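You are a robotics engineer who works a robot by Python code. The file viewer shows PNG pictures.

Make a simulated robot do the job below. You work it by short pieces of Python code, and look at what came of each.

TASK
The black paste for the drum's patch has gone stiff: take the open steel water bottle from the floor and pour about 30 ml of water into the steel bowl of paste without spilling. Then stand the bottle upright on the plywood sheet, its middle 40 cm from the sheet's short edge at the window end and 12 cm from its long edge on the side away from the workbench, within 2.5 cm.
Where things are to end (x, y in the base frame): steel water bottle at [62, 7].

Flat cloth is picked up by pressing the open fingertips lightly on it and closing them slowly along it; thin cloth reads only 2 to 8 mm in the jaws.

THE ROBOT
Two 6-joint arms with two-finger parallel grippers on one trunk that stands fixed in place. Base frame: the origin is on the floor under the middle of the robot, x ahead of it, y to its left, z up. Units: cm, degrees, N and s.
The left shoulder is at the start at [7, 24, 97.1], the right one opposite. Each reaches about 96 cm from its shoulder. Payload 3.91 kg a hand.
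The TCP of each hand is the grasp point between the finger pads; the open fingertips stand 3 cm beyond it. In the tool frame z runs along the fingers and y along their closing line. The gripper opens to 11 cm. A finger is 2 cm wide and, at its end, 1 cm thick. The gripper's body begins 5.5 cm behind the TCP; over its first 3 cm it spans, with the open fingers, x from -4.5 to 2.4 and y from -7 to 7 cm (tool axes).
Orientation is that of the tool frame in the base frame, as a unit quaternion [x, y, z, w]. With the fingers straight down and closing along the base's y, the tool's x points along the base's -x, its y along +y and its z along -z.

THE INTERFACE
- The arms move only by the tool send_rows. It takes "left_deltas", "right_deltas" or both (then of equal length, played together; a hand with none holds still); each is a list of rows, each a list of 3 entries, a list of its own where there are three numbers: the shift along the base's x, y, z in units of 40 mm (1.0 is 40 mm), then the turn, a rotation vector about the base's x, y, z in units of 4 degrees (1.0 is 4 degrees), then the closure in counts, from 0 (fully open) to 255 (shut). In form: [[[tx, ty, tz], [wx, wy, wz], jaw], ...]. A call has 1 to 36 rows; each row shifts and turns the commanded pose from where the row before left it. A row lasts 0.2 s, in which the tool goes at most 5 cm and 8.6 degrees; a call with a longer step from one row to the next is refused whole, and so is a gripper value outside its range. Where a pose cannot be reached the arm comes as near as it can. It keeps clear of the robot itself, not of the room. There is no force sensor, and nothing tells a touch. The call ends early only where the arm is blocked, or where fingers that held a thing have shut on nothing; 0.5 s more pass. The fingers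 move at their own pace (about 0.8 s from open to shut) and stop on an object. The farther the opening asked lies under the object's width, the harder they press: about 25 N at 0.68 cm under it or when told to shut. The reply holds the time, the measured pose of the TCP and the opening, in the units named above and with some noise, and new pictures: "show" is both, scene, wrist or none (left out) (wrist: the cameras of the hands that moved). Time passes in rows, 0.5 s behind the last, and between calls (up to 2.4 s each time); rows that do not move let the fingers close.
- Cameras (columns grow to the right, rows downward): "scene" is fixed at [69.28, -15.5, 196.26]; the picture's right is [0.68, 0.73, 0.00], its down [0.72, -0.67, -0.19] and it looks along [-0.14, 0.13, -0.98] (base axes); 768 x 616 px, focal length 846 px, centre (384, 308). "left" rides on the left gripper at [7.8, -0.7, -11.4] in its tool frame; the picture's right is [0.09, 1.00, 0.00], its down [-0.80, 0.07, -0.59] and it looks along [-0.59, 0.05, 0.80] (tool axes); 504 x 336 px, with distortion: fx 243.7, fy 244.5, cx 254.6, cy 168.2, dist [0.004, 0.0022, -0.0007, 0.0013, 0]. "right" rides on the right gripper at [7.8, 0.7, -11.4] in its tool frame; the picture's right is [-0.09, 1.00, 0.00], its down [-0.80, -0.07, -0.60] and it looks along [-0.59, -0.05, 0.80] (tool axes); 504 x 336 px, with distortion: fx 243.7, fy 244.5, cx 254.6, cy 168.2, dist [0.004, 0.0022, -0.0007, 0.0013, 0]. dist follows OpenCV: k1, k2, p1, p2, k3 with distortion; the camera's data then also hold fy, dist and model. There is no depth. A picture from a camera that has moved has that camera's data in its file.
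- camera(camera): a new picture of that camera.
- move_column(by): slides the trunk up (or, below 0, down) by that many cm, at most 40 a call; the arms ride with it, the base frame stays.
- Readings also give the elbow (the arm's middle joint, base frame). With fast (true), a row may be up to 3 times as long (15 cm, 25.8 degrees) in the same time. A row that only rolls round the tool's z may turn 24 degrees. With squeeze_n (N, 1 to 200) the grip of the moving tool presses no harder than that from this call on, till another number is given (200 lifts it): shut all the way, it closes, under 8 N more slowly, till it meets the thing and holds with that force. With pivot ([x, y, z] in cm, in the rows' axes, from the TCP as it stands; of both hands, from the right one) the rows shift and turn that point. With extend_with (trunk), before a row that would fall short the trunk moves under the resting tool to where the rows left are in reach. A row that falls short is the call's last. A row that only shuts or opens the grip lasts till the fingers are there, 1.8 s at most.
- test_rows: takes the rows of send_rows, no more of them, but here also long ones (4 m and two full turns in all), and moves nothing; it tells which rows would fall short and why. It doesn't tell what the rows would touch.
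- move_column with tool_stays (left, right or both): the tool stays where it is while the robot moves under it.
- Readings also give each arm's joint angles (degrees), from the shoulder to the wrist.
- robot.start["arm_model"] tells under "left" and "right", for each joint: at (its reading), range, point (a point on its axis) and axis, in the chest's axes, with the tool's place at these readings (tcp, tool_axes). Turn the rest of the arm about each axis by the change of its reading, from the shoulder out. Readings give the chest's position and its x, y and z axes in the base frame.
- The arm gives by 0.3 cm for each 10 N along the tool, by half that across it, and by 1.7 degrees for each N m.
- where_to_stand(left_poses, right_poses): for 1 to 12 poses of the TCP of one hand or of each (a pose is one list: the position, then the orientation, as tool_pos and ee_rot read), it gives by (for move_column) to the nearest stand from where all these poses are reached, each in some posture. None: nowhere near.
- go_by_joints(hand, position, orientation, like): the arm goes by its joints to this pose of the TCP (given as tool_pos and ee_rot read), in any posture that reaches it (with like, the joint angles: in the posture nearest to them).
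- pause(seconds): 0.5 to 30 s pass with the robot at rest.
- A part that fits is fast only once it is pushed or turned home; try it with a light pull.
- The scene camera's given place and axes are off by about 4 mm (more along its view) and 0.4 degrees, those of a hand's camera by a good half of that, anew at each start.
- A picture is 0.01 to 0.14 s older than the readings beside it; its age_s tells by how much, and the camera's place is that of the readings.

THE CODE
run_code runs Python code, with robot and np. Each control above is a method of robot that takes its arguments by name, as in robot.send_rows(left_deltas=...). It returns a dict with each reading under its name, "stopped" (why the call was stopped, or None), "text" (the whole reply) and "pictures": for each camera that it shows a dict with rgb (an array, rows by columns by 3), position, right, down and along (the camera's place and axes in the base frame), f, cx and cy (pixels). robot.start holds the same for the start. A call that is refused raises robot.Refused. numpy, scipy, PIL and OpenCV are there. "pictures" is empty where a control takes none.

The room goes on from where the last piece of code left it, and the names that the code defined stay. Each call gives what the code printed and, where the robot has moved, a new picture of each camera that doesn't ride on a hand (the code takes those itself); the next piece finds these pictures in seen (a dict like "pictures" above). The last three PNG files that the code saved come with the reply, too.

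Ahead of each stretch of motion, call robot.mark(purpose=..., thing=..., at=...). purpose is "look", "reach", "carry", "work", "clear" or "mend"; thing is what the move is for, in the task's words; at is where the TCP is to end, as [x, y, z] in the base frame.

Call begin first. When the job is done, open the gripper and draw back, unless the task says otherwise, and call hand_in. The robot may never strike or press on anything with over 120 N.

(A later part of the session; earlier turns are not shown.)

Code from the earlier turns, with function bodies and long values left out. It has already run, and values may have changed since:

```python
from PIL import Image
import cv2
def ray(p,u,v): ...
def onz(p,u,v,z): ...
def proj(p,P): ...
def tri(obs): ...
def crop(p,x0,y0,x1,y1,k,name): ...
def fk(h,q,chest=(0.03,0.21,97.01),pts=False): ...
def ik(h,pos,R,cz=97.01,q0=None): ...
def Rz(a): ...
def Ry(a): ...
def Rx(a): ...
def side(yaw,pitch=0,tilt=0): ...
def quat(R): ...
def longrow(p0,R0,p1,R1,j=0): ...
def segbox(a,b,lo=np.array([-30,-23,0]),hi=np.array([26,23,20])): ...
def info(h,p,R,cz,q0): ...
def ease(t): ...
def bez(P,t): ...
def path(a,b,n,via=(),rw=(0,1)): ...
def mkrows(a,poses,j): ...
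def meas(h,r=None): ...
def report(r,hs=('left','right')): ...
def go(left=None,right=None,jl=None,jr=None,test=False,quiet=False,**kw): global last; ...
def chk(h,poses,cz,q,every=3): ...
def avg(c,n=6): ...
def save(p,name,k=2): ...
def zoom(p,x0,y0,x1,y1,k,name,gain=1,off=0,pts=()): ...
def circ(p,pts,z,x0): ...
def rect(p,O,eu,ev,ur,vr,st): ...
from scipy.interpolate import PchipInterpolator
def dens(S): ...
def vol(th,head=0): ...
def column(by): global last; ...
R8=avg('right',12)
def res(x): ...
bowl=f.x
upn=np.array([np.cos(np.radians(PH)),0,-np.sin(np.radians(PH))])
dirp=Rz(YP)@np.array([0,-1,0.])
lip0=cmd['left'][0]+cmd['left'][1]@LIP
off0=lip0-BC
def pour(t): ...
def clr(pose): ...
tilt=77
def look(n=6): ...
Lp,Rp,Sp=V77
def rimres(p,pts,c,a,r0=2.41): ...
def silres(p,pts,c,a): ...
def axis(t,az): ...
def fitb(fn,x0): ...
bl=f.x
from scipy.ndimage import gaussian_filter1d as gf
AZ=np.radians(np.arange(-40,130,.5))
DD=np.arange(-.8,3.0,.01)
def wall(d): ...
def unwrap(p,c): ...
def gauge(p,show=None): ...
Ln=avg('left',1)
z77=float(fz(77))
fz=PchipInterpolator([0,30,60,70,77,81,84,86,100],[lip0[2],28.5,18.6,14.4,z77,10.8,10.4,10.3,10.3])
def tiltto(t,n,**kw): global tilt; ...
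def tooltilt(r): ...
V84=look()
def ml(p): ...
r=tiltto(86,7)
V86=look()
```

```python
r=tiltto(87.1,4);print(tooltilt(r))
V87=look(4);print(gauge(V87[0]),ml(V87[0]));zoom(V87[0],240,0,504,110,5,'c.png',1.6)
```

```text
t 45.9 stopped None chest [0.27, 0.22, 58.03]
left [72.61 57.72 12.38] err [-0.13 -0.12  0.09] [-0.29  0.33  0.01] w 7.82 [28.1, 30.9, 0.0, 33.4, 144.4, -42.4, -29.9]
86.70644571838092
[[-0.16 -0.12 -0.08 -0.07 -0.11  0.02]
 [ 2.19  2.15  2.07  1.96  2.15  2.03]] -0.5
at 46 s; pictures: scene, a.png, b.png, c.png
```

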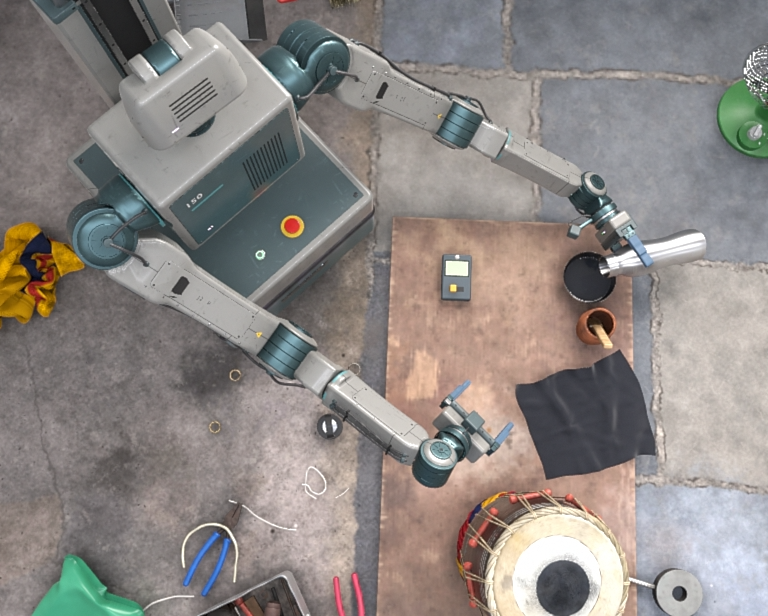

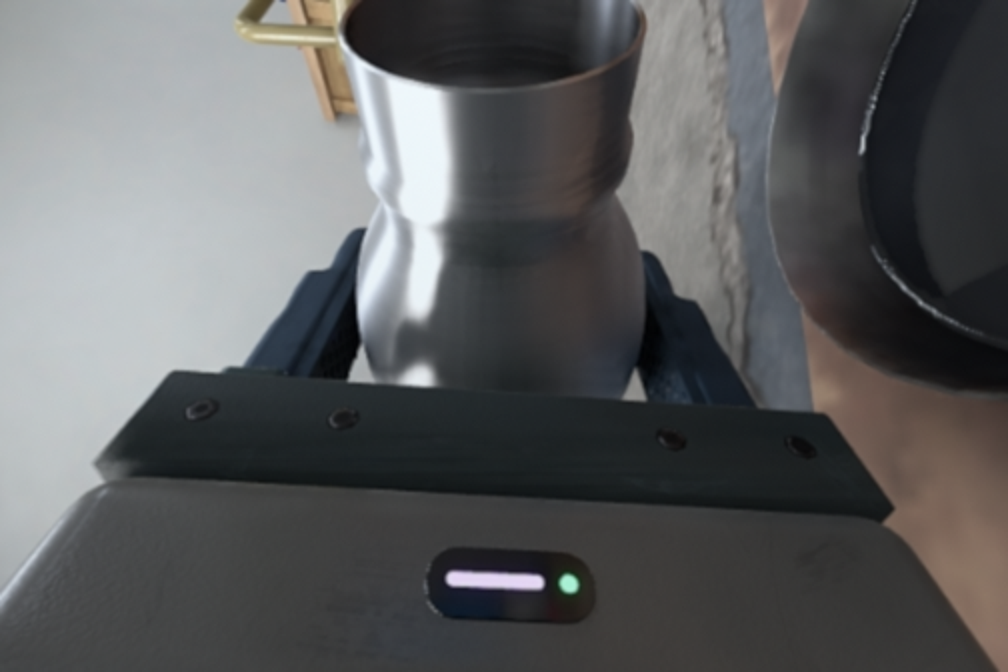

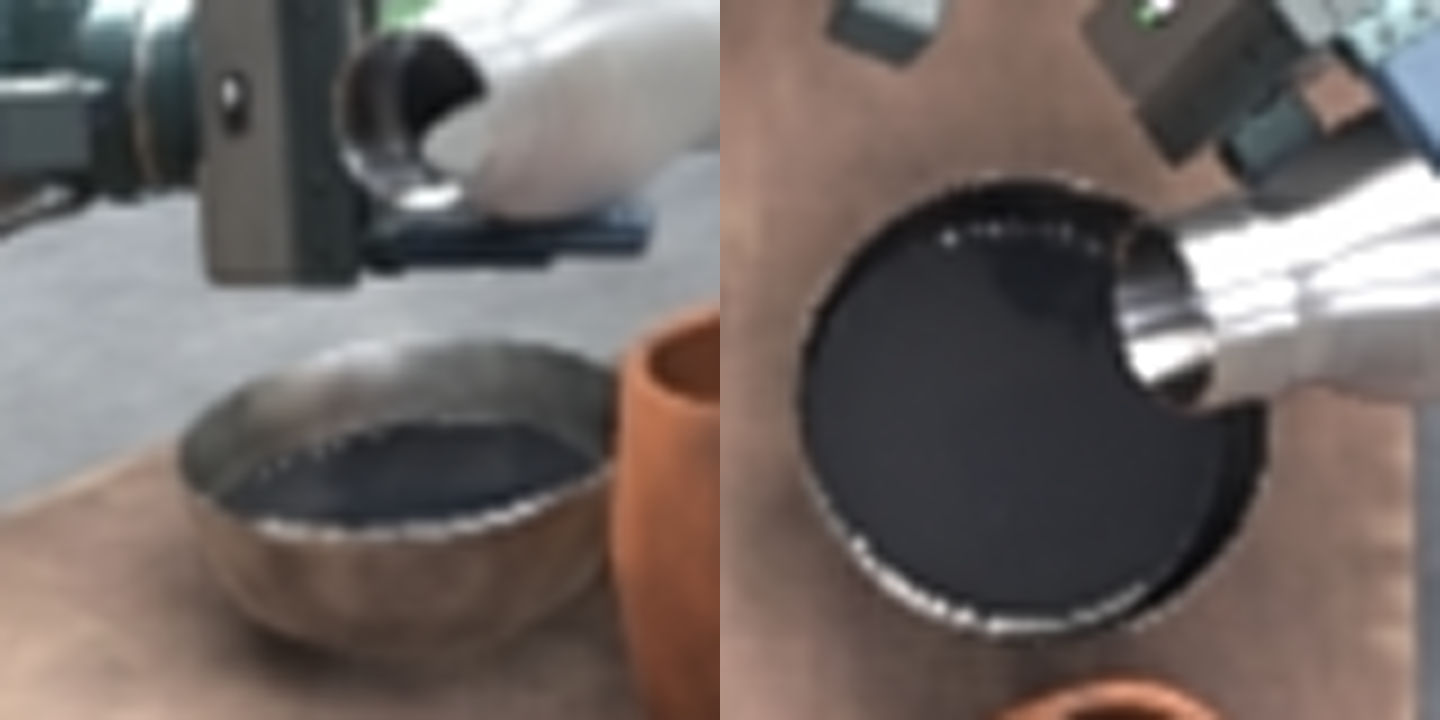

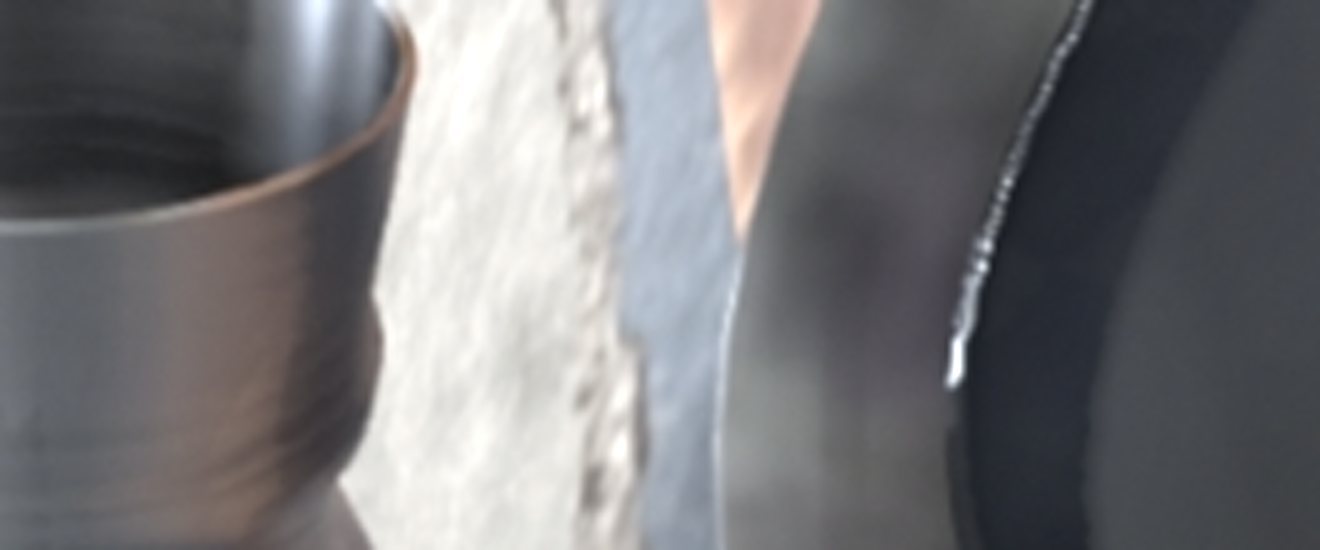

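```python
r=tiltto(88.3,4);print(tooltilt(r))
V88=look(4);print(gauge(V88[0]),ml(V88[0]));zoom(V88[0],240,0,504,110,5,'c.png',1.6)
```

```text
t 47.6 stopped None chest [0.27, 0.22, 58.03]
left [72.64 57.81 12.43] err [-0.08  0.01 -0.03] [-0.26  0.04 -0.04] w 7.82 [27.9, 30.9, 0.0, 33.8, 145.0, -42.4, -31.3]
88.0419560727301
[[-0.13 -0.1  -0.07 -0.08 -0.2  -0.42]
 [ 2.2   2.16  2.08  1.96  2.14  2.33]] -3.6
at 48 s; pictures: scene, a.png, b.png, c.png
```

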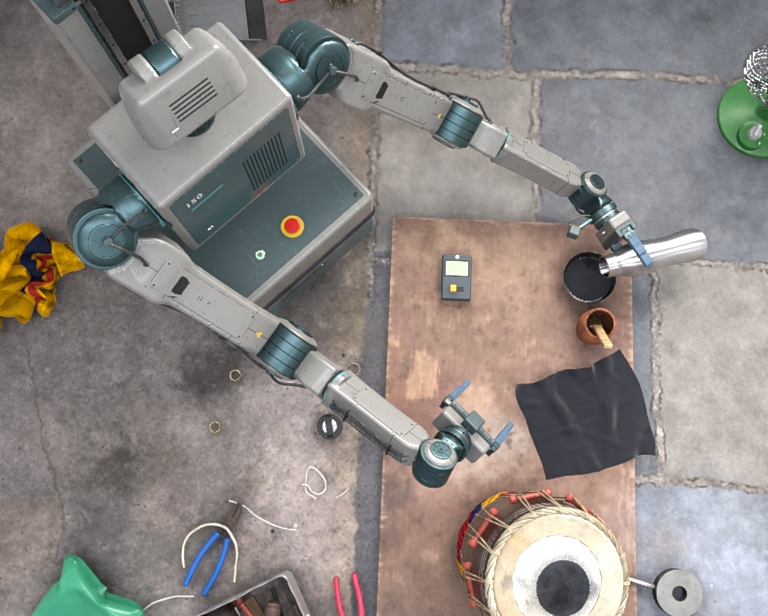

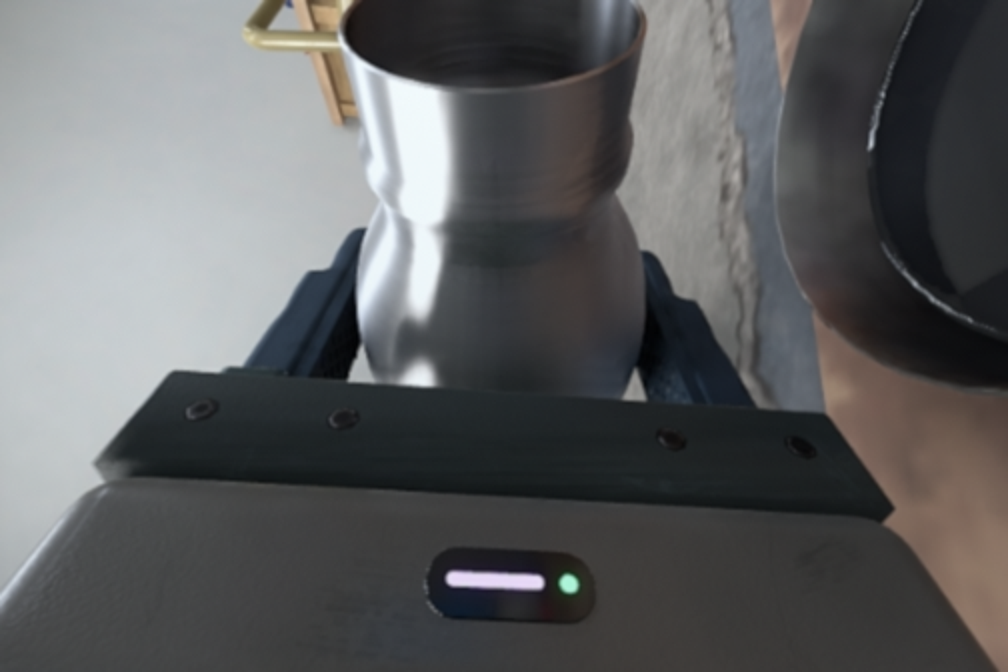

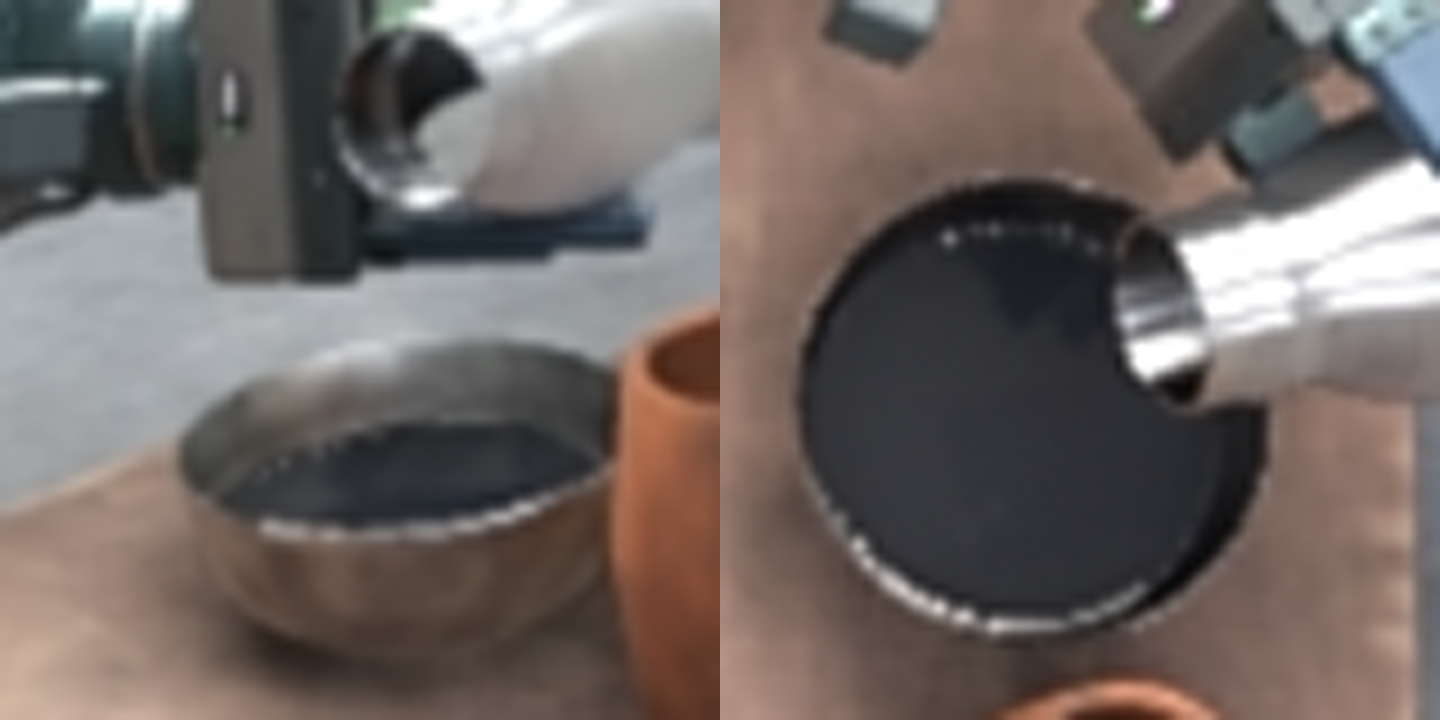

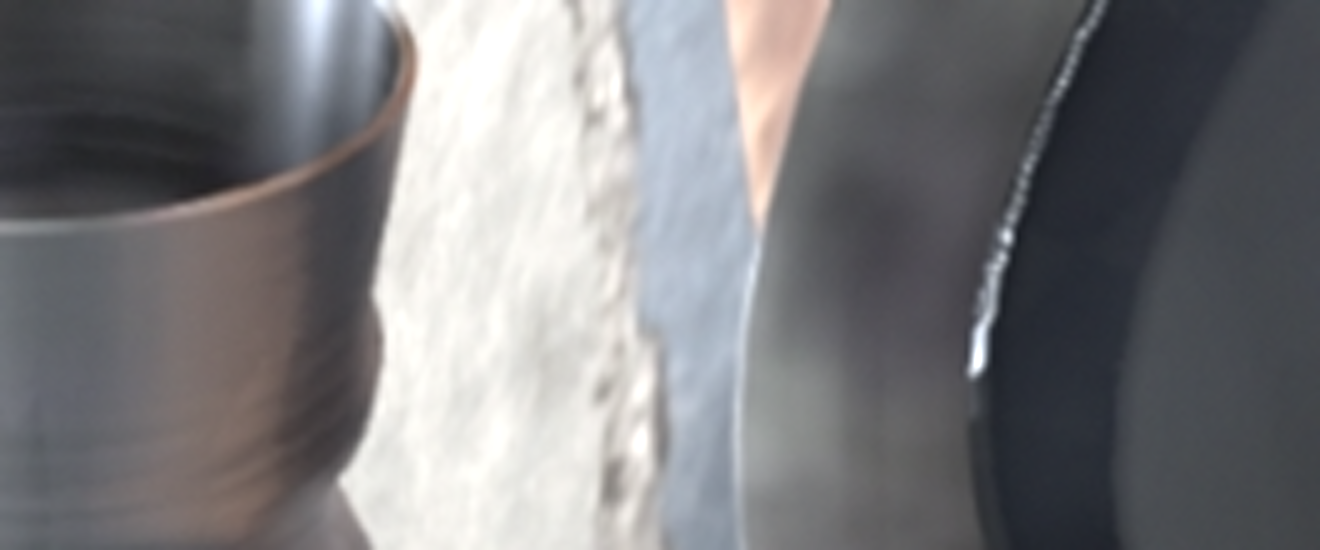

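```python
def ml(p):
    g=gauge(p)[1][[0,1,2]];dz=np.median(np.array([2.195,2.155,2.075])-g)
    return round(float(np.pi*(5.37+.225*dz)**2*dz),1)
r=tiltto(89.2,4);print(tooltilt(r))
V89=look(3);print(gauge(V89[0]),ml(V89[0]));zoom(V89[0],240,0,504,110,5,'c.png',1.6)
```

```text
t 49.2 stopped None chest [0.27, 0.22, 58.03]
left [72.71 57.63 12.61] err [-0.   -0.14  0.02] [-0.18  0.3  -0.04] w 7.82 [27.7, 31.1, 0.0, 34.5, 144.5, -41.9, -31.6]
88.91809862219976
[[-0.1  -0.04 -0.02 -0.02 -0.12 -0.28]
 [ 2.18  2.12  2.08  2.13  2.13  2.28]] 1.4
at 49 s; pictures: scene, a.png, b.png, c.png
```

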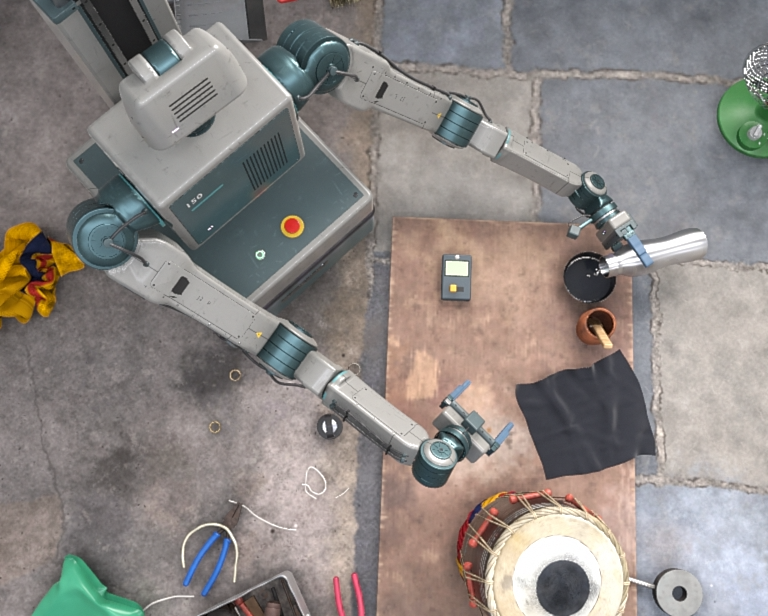

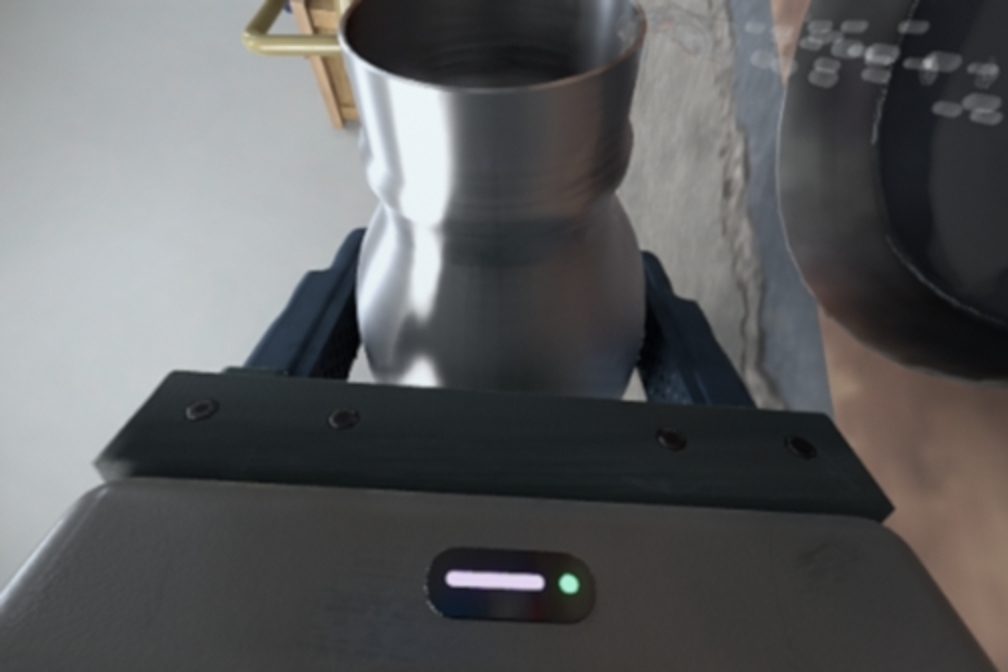

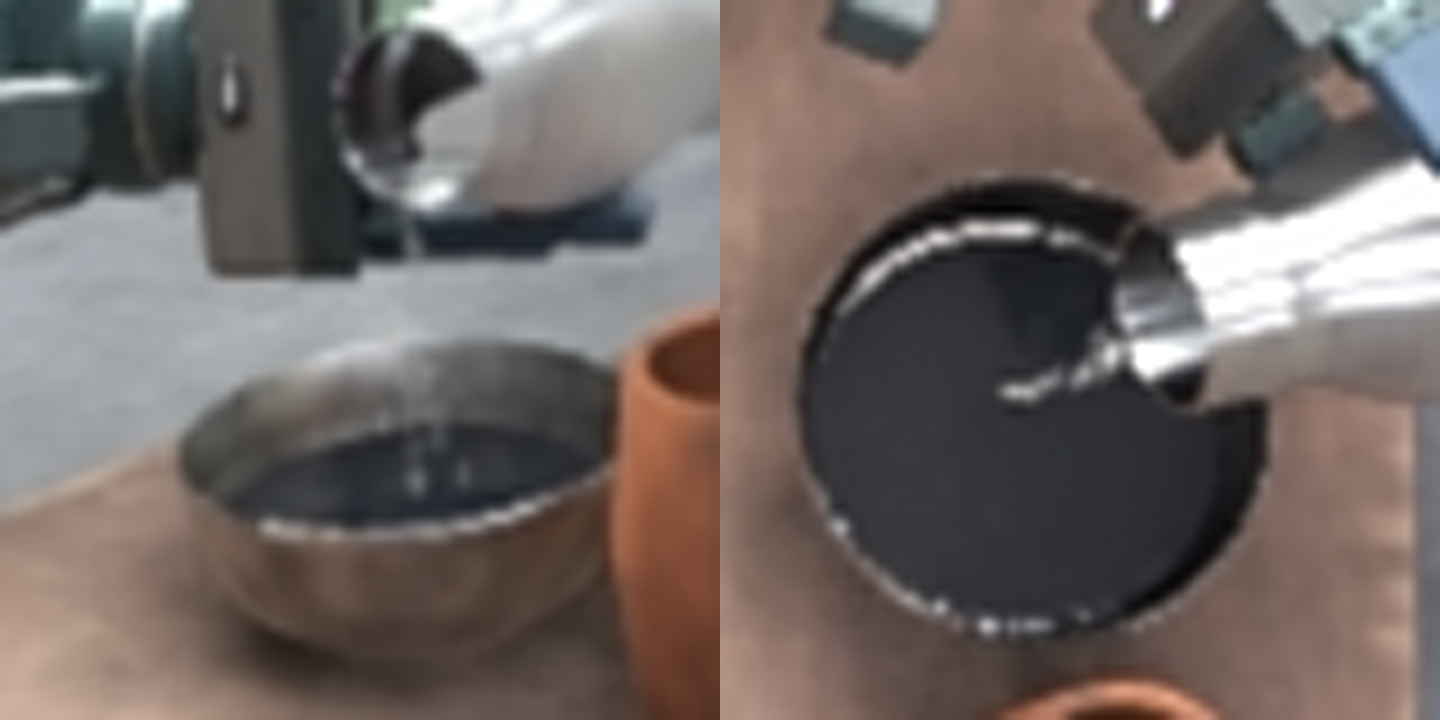

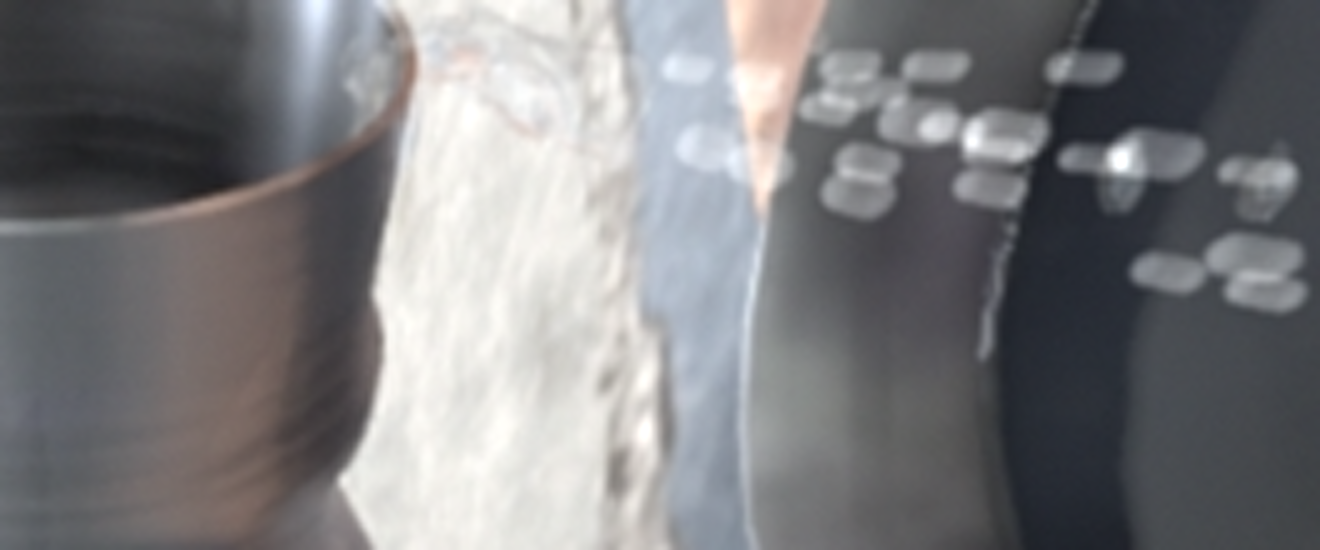

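```python
r=robot.camera(camera='left');print(r.get('time'));La=avg('left',1)
r=robot.pause(seconds=1.0);last=r;print(r['time'],tooltilt(r))
Va=look(2);print(gauge(La),gauge(Va[0]),ml(Va[0]))
def strips(ps,name):
    Image.fromarray(np.clip(np.vstack([cv2.resize(unwrap(p,bl)[40:,50:310],None,fx=4,fy=1) for p in ps])*2,0,255).astype(np.uint8)).save(name)
strips([V88[0],V89[0],Va[0]],'c.png')
```

```text
None
52.7 88.95566484875434
[[-0.08 -0.04 -0.02 -0.01 -0.08 -0.22]
 [ 1.92  1.92  1.89  2.13  2.26  1.87]] [[-0.08 -0.04 -0.02 -0.01 -0.11 -0.23]
 [ 1.95  1.93  1.9   1.93  1.91  1.96]] 20.8
at 53 s; pictures: scene, a.png, b.png, c.png
```

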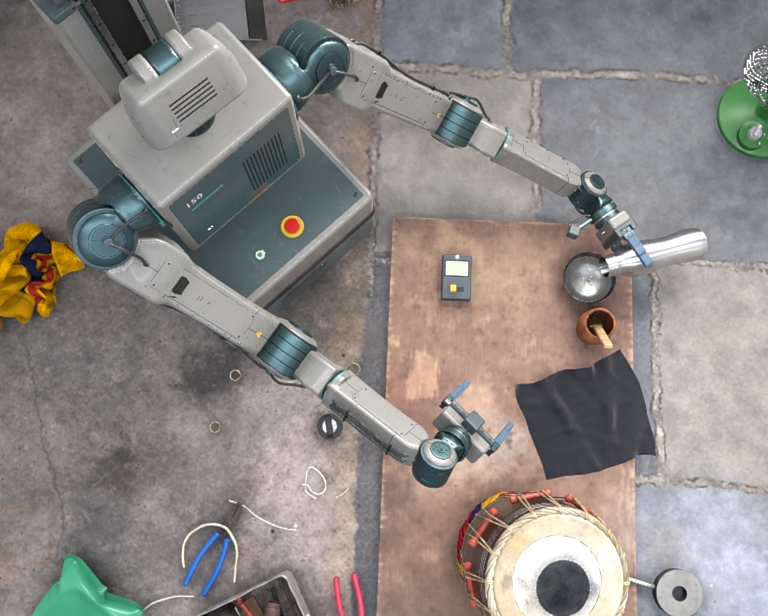

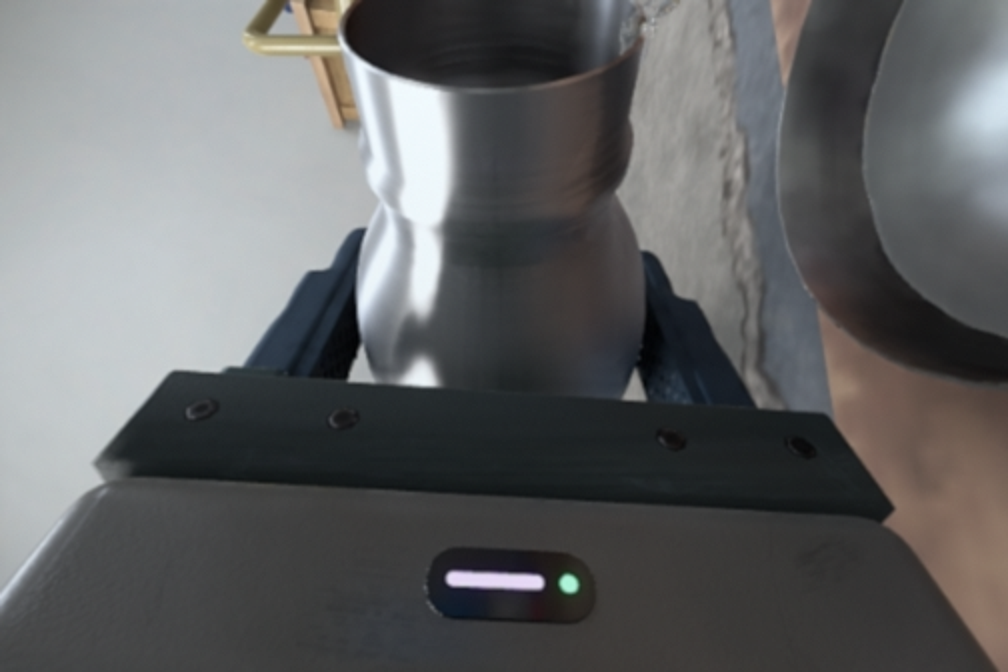

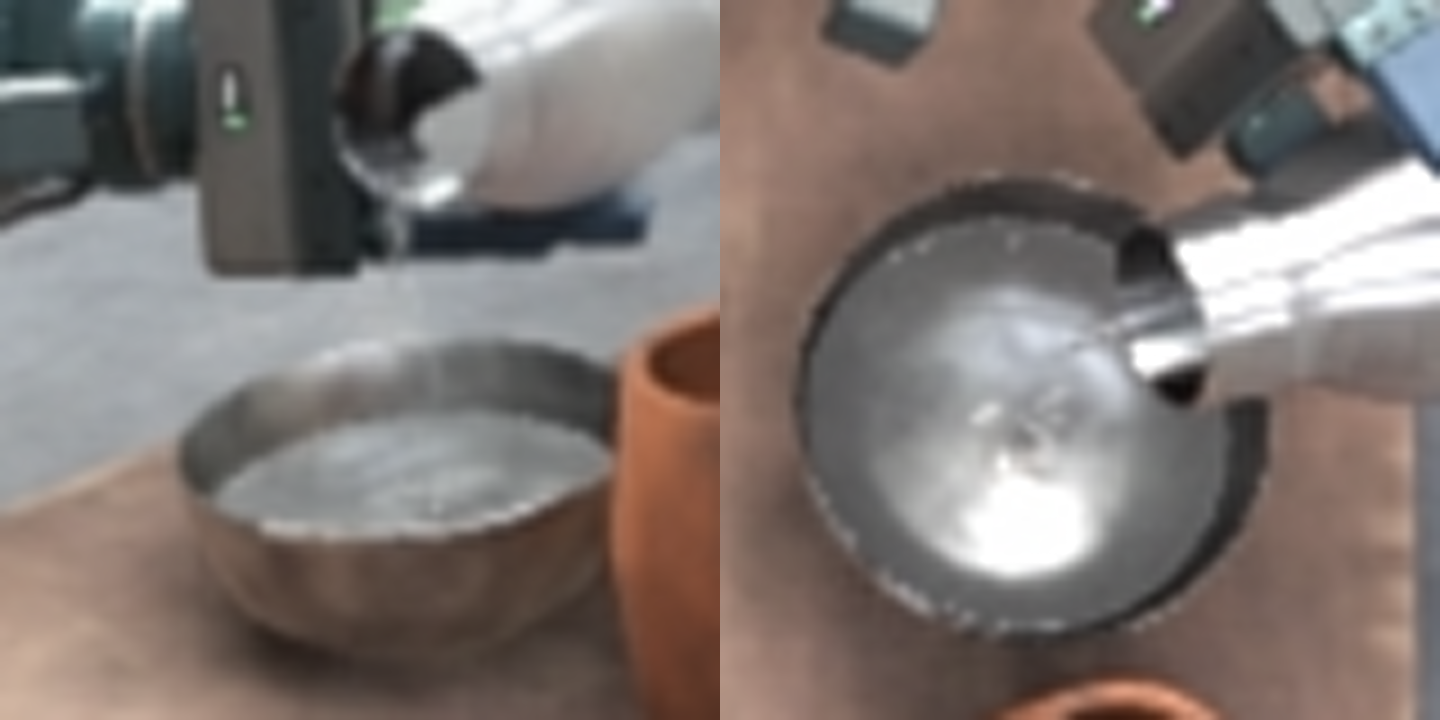

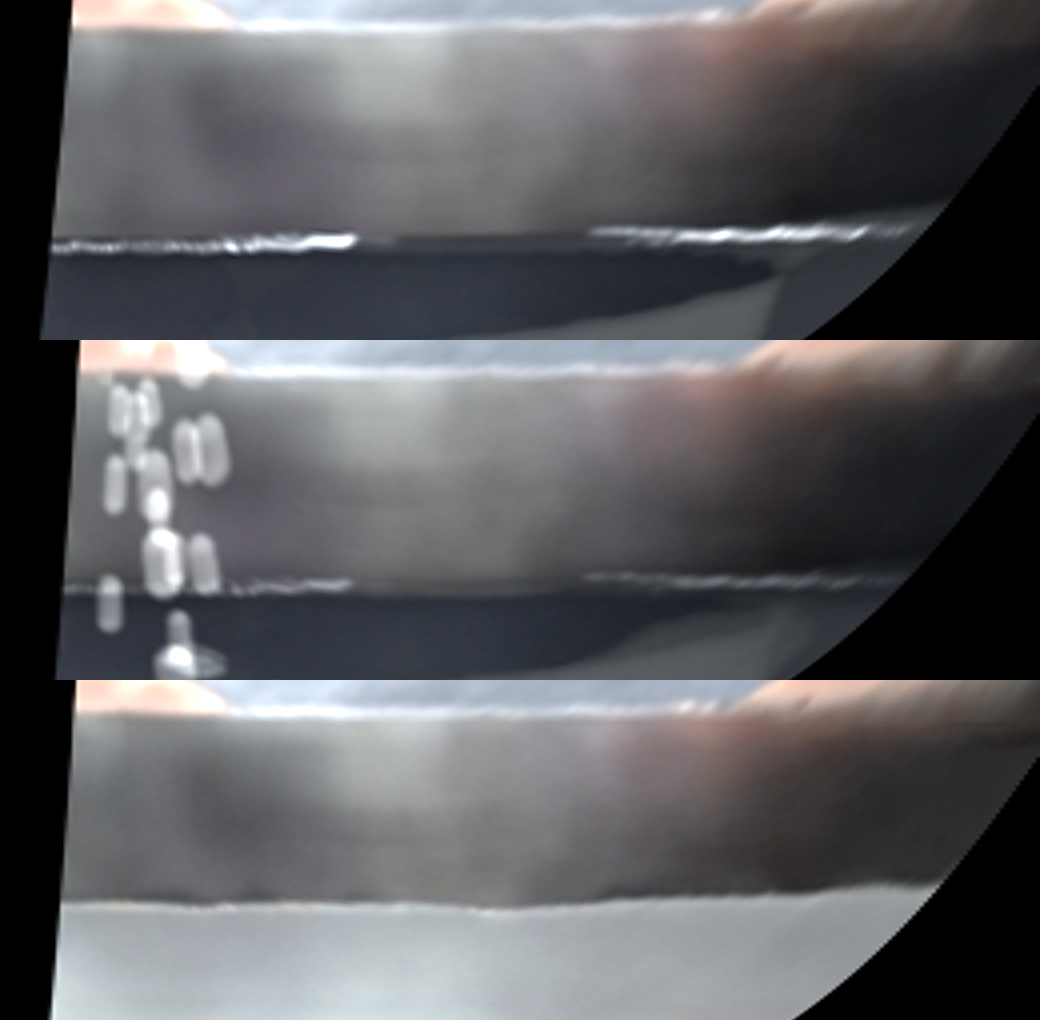

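```python
def gauge2(p):
    g=unwrap(p,bl).mean(2);o=[]
    for a0 in range(15,75,6):
        m=(np.degrees(AZ)>=a0)&(np.degrees(AZ)<a0+6);d=gf(g[:,m].mean(1),3,order=1)
        o.append(DD[np.argmax(d*((DD>1.0)&(DD<2.3)))]-DD[np.argmax(-d*(np.abs(DD)<.4))])
    return float(np.median(o)),float(np.std(o))
def ml2(p):
    dz=2.06-gauge2(p)[0];return round(float(np.pi*(5.37+.225*dz)**2*dz),1)
log=[]
try:
    for i in range(12):
        p=avg('left',1);v=ml2(p);log.append(p);print(i,last['time'],gauge2(p),v)
        if v>=27.5 or v<10 or gauge2(p)[1]>.12: break
        last=robot.pause(seconds=0.5)
finally:
    r=go(left=[pour(t) for t in(88.4,87.1,85.6,84.2,83.1,82.4,82.1,82)]);tilt=82
print('earlier',ml2(La),ml2(Va[0]))
Vb=look(3);print(gauge2(Vb[0]),ml2(Vb[0]))
strips([V84[0],log[-1],Vb[0]],'c.png')
```

```text
0 52.7 (1.8550000000000018, 0.024596747752497764) 18.9
1 55.8 (1.8500000000000016, 0.07777531742140316) 19.4
2 56.4 (1.8500000000000016, 0.021540659228538032) 19.4
3 57.0 (1.8500000000000016, 0.020591260281973993) 19.4
4 57.6 (1.8500000000000016, 0.03091924966748069) 19.4
5 58.2 (1.8500000000000016, 0.02624880949681338) 19.4
6 58.8 (1.8500000000000016, 0.021931712199461304) 19.4
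7 59.4 (2.050000000000002, 0.30596731851621045) 0.9
t 61.5 stopped None chest [0.27, 0.22, 58.03]
left [72.76 57.91 11.9 ] err [-0.03 -0.06 -0.  ] [-0.03  0.06 -0.12] w 7.82 [28.8, 30.9, 0.0, 32.2, 143.0, -42.5, -24.5]
earlier -2.7 19.8
(1.9300000000000017, 0.17064876208165142) 11.9
at 62 s; pictures: scene, a.png, b.png, c.png
```

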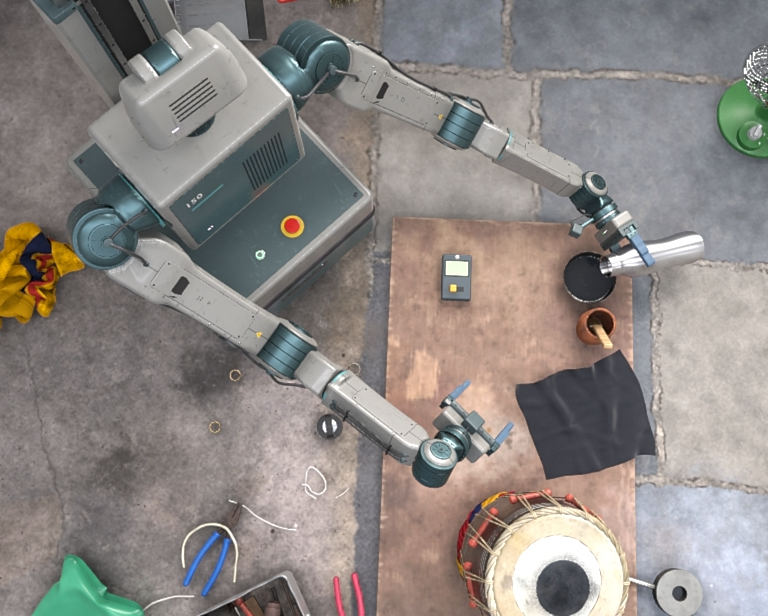

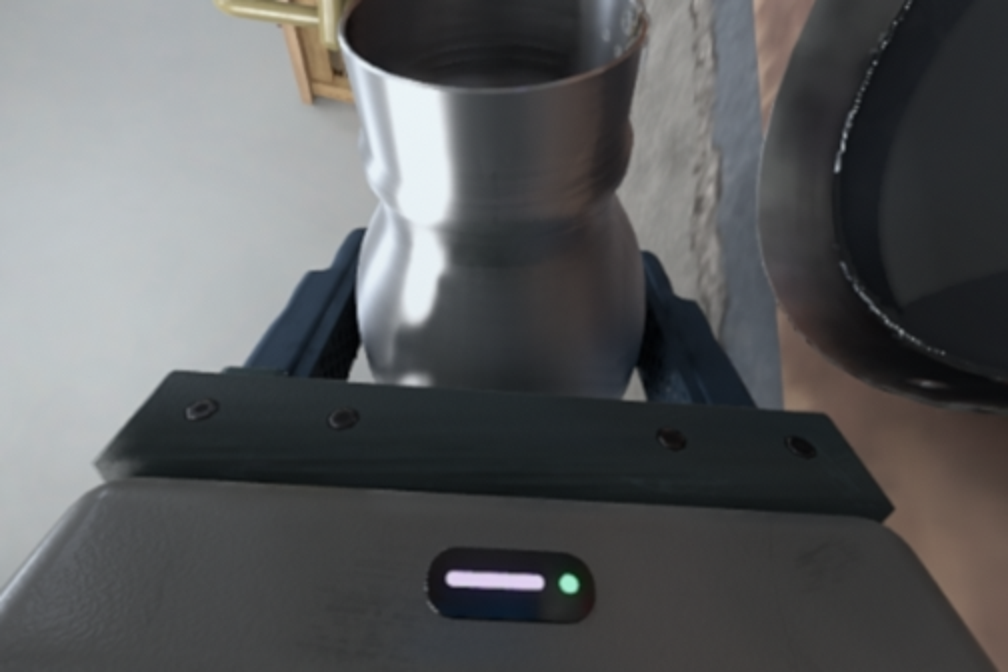

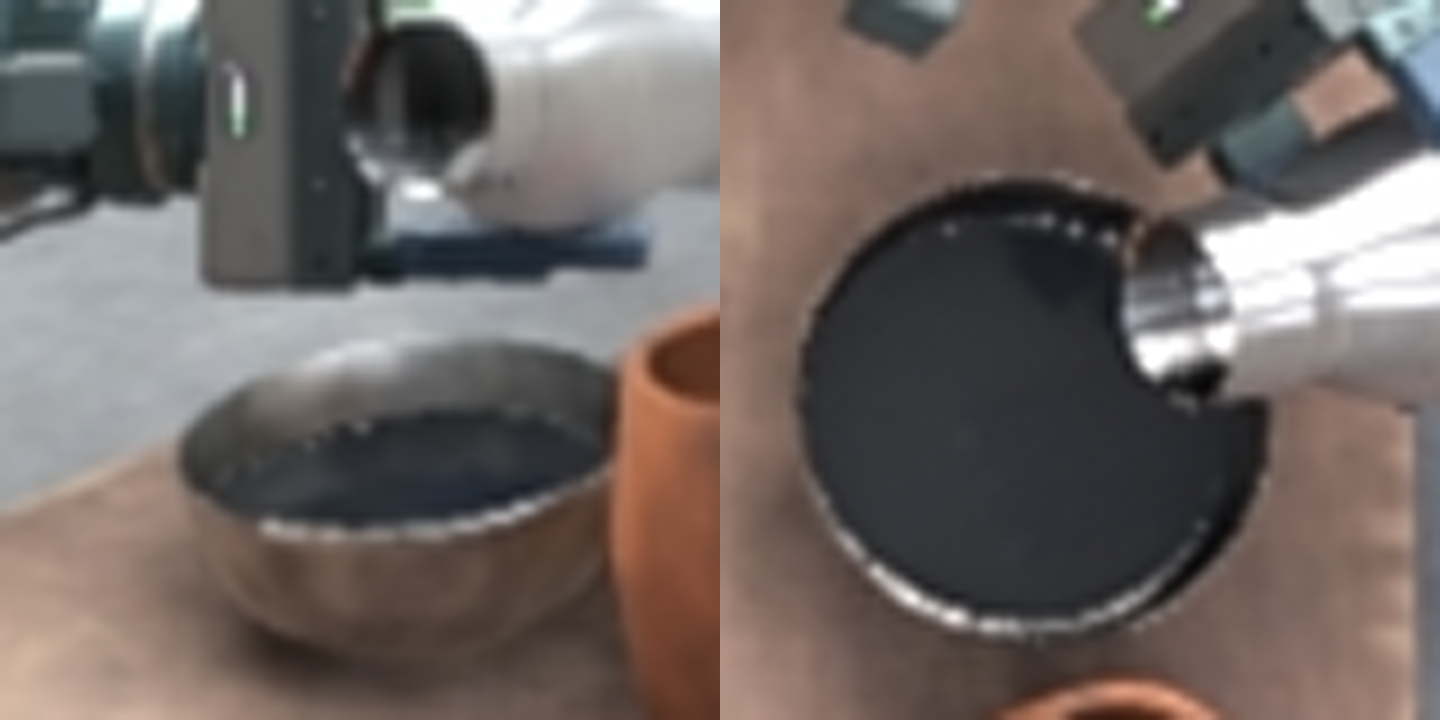

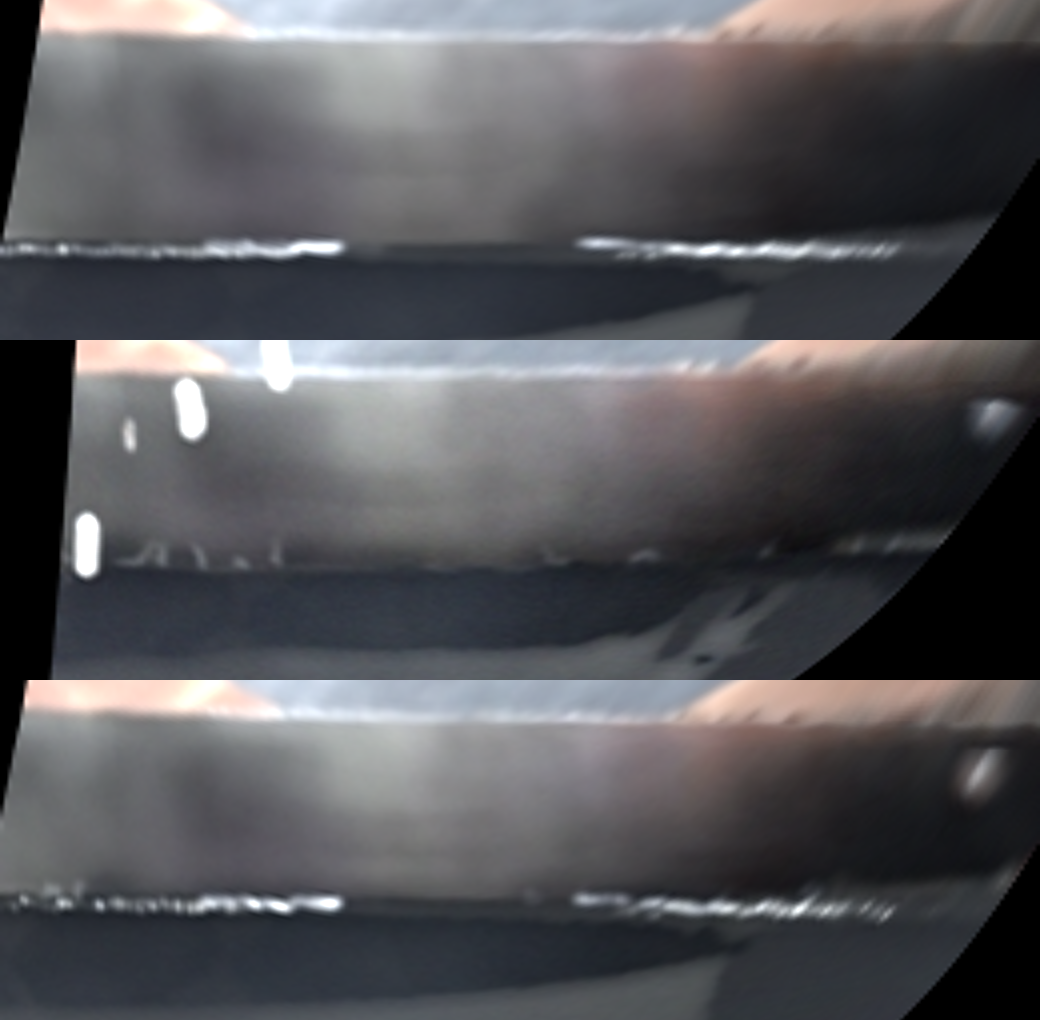

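```python
allp=[V88[0],V89[0],La,Va[0]]+log
def tile(p): return np.clip(cv2.resize(p['f32'][0:110,300:504],None,fx=2.4,fy=2.4,interpolation=cv2.INTER_CUBIC)*1.5,0,255).astype(np.uint8)
T=[tile(p) for p in allp]
Image.fromarray(np.vstack([np.hstack(T[i:i+3]) for i in range(0,12,3)])).save('a.png')
Vc=(avg('left',8),avg('right',12),avg('scene',12))
print(gauge(V84[0]),gauge(Vb[0]),gauge(Vc[0]),sep='\n')
Image.fromarray(np.clip(np.vstack([cv2.resize(unwrap(p,bl)[50:320,60:300],None,fx=4,fy=.6) for p in [V88[0],V89[0],La,Va[0],log[0],log[3],log[6],log[7],Vc[0]]])*2,0,255).astype(np.uint8)).save('b.png')
```

```text
[[-0.09 -0.03  0.01  0.02  0.02  0.03]
 [ 2.19  2.14  2.07  1.95  2.08  2.07]]
[[-0.09 -0.03  0.01  0.03  0.04  0.05]
 [ 1.93  1.87  1.83  1.69  1.85  1.84]]
[[-0.1  -0.04  0.    0.02  0.04  0.05]
 [ 1.94  1.87  1.83  1.69  1.84  1.84]]
at 62 s; pictures: a.png, b.png
```

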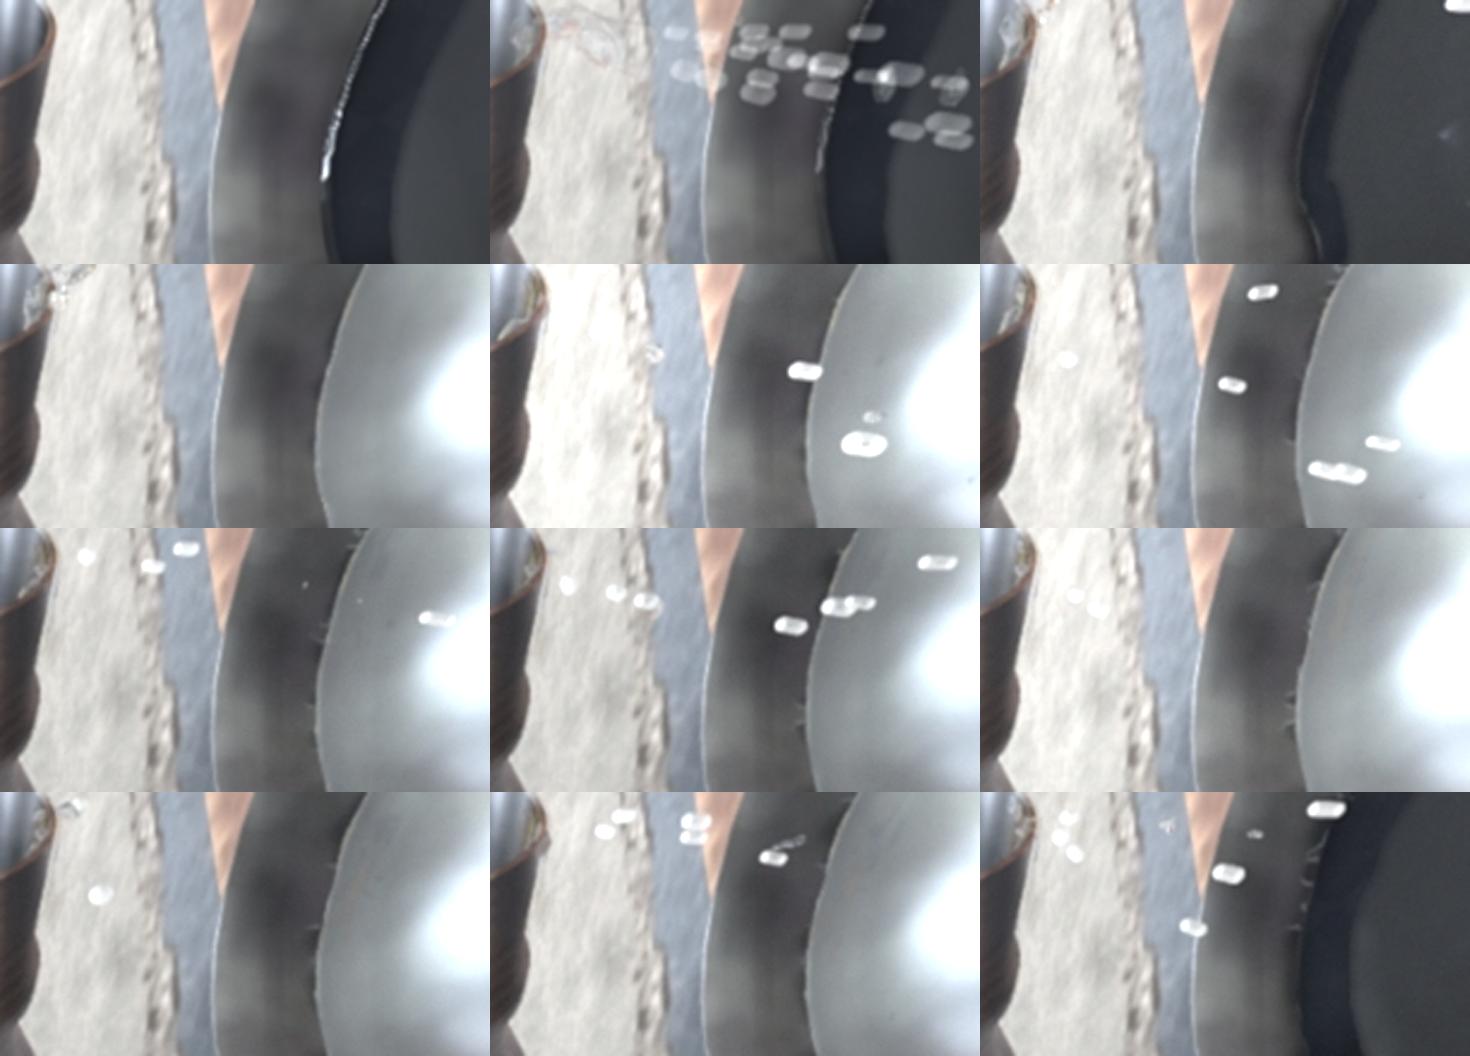

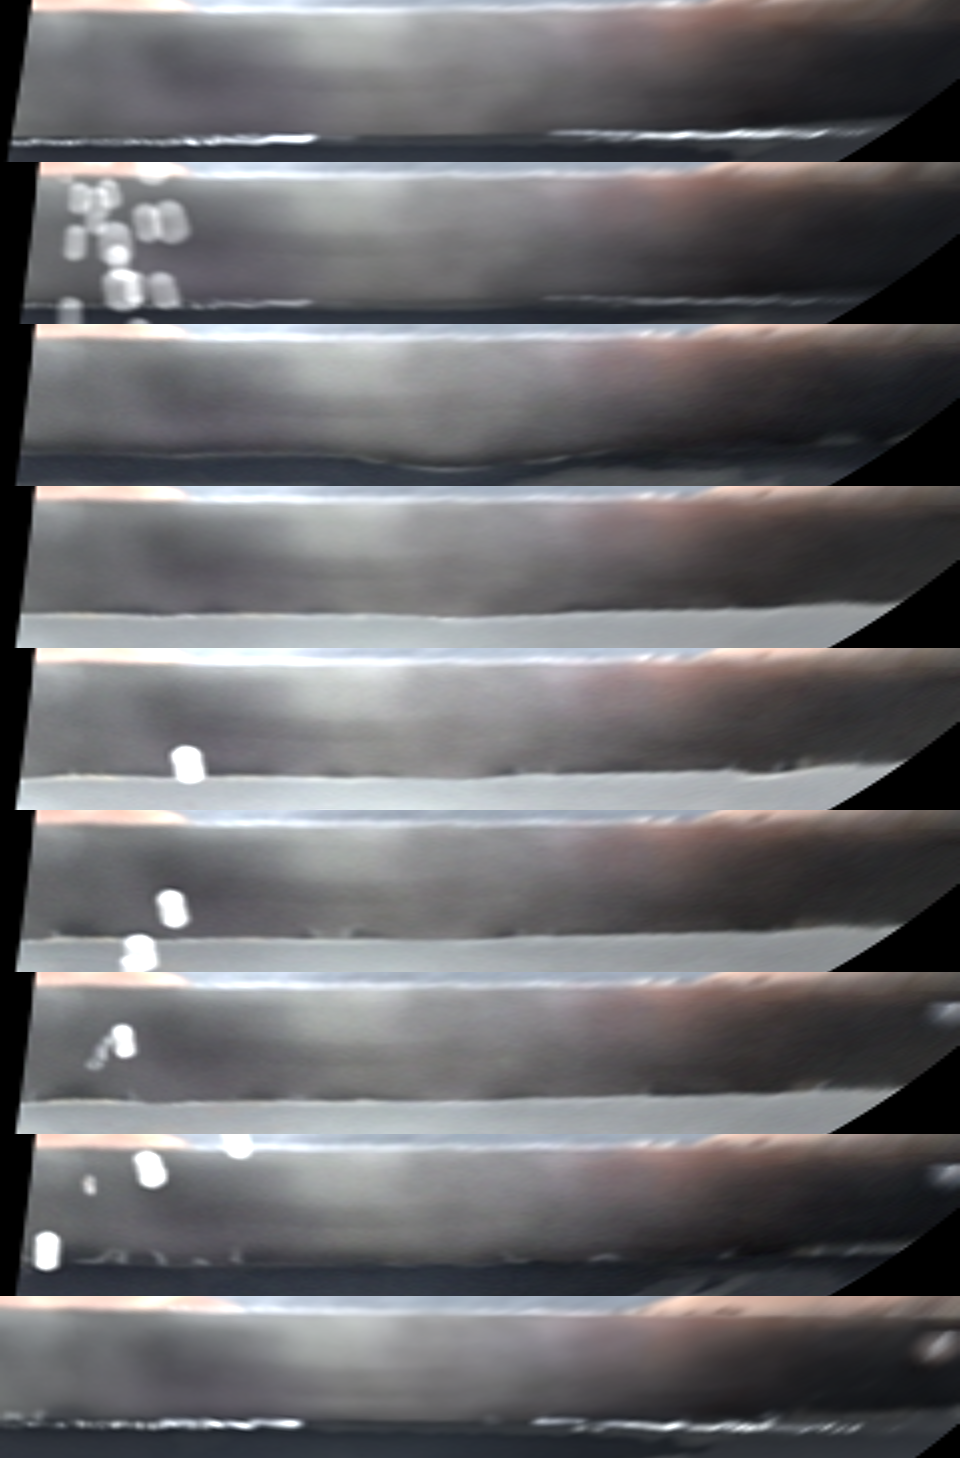

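```python
def z(p,x0,y0,x1,y1,k,g=1): return np.clip(cv2.resize(p['f32'][y0:y1,x0:x1],None,fx=k,fy=k,interpolation=cv2.INTER_CUBIC)*g,0,255).astype(np.uint8)
Image.fromarray(np.hstack([z(V84[2],545,225,655,325,6,1.3),z(Vc[2],545,225,655,325,6,1.3)])).save('a.png')
Image.fromarray(np.hstack([z(V84[1],238,42,318,122,9,1.5)[::-1,::-1],z(Vc[1],238,42,318,122,9,1.5)[::-1,::-1]])).save('b.png')
def edgeR(p):
    g=p['f32'].mean(2);o=[]
    for u in range(262,272):
        c=g[79:90,u];lo=c[:3].mean();hi=c[-3:].mean();o.append(79+np.sum(np.clip((hi-c)/(hi-lo),0,1)))
    return np.array(o)
e0,e1=edgeR(V84[1]),edgeR(Vc[1]);print(e0.round(2),e1.round(2),np.median(e1-e0))
for sl in(.3,.45):
    a=proj(R8,[[bowl[0],bowl[1]+5.37,4.15],[bowl[0],bowl[1]+5.37+.3*sl,4.45]]);print(sl,'dz',np.median(e1-e0)/(a[1,1]-a[0,1])*.3)
def chg(p,q):
    a,b=p['f32'][253:302,565:597].mean(2),q['f32'][253:302,565:597].mean(2);a=a*np.median(b/a)
    return int((np.abs(a-b)>35).sum())
print(chg(V87[2],V84[2]),chg(V88[2],V84[2]),chg(V89[2],V84[2]),chg(Va[2],V84[2]),[chg(avg('scene',1),Vc[2]) for i in range(3)])
```

```text
[85.38 85.3  85.11 85.09 85.23 85.29 84.99 85.31 85.34 85.27] [86.97 87.12 86.85 86.71 86.79 86.87 86.8  86.79 86.7  86.53] 1.5779495
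0.3 dz 0.3682518310135858
0.45 dz 0.349268369842806
0 0 132 464 [0, 0, 0]
at 62 s; pictures: a.png, b.png
```

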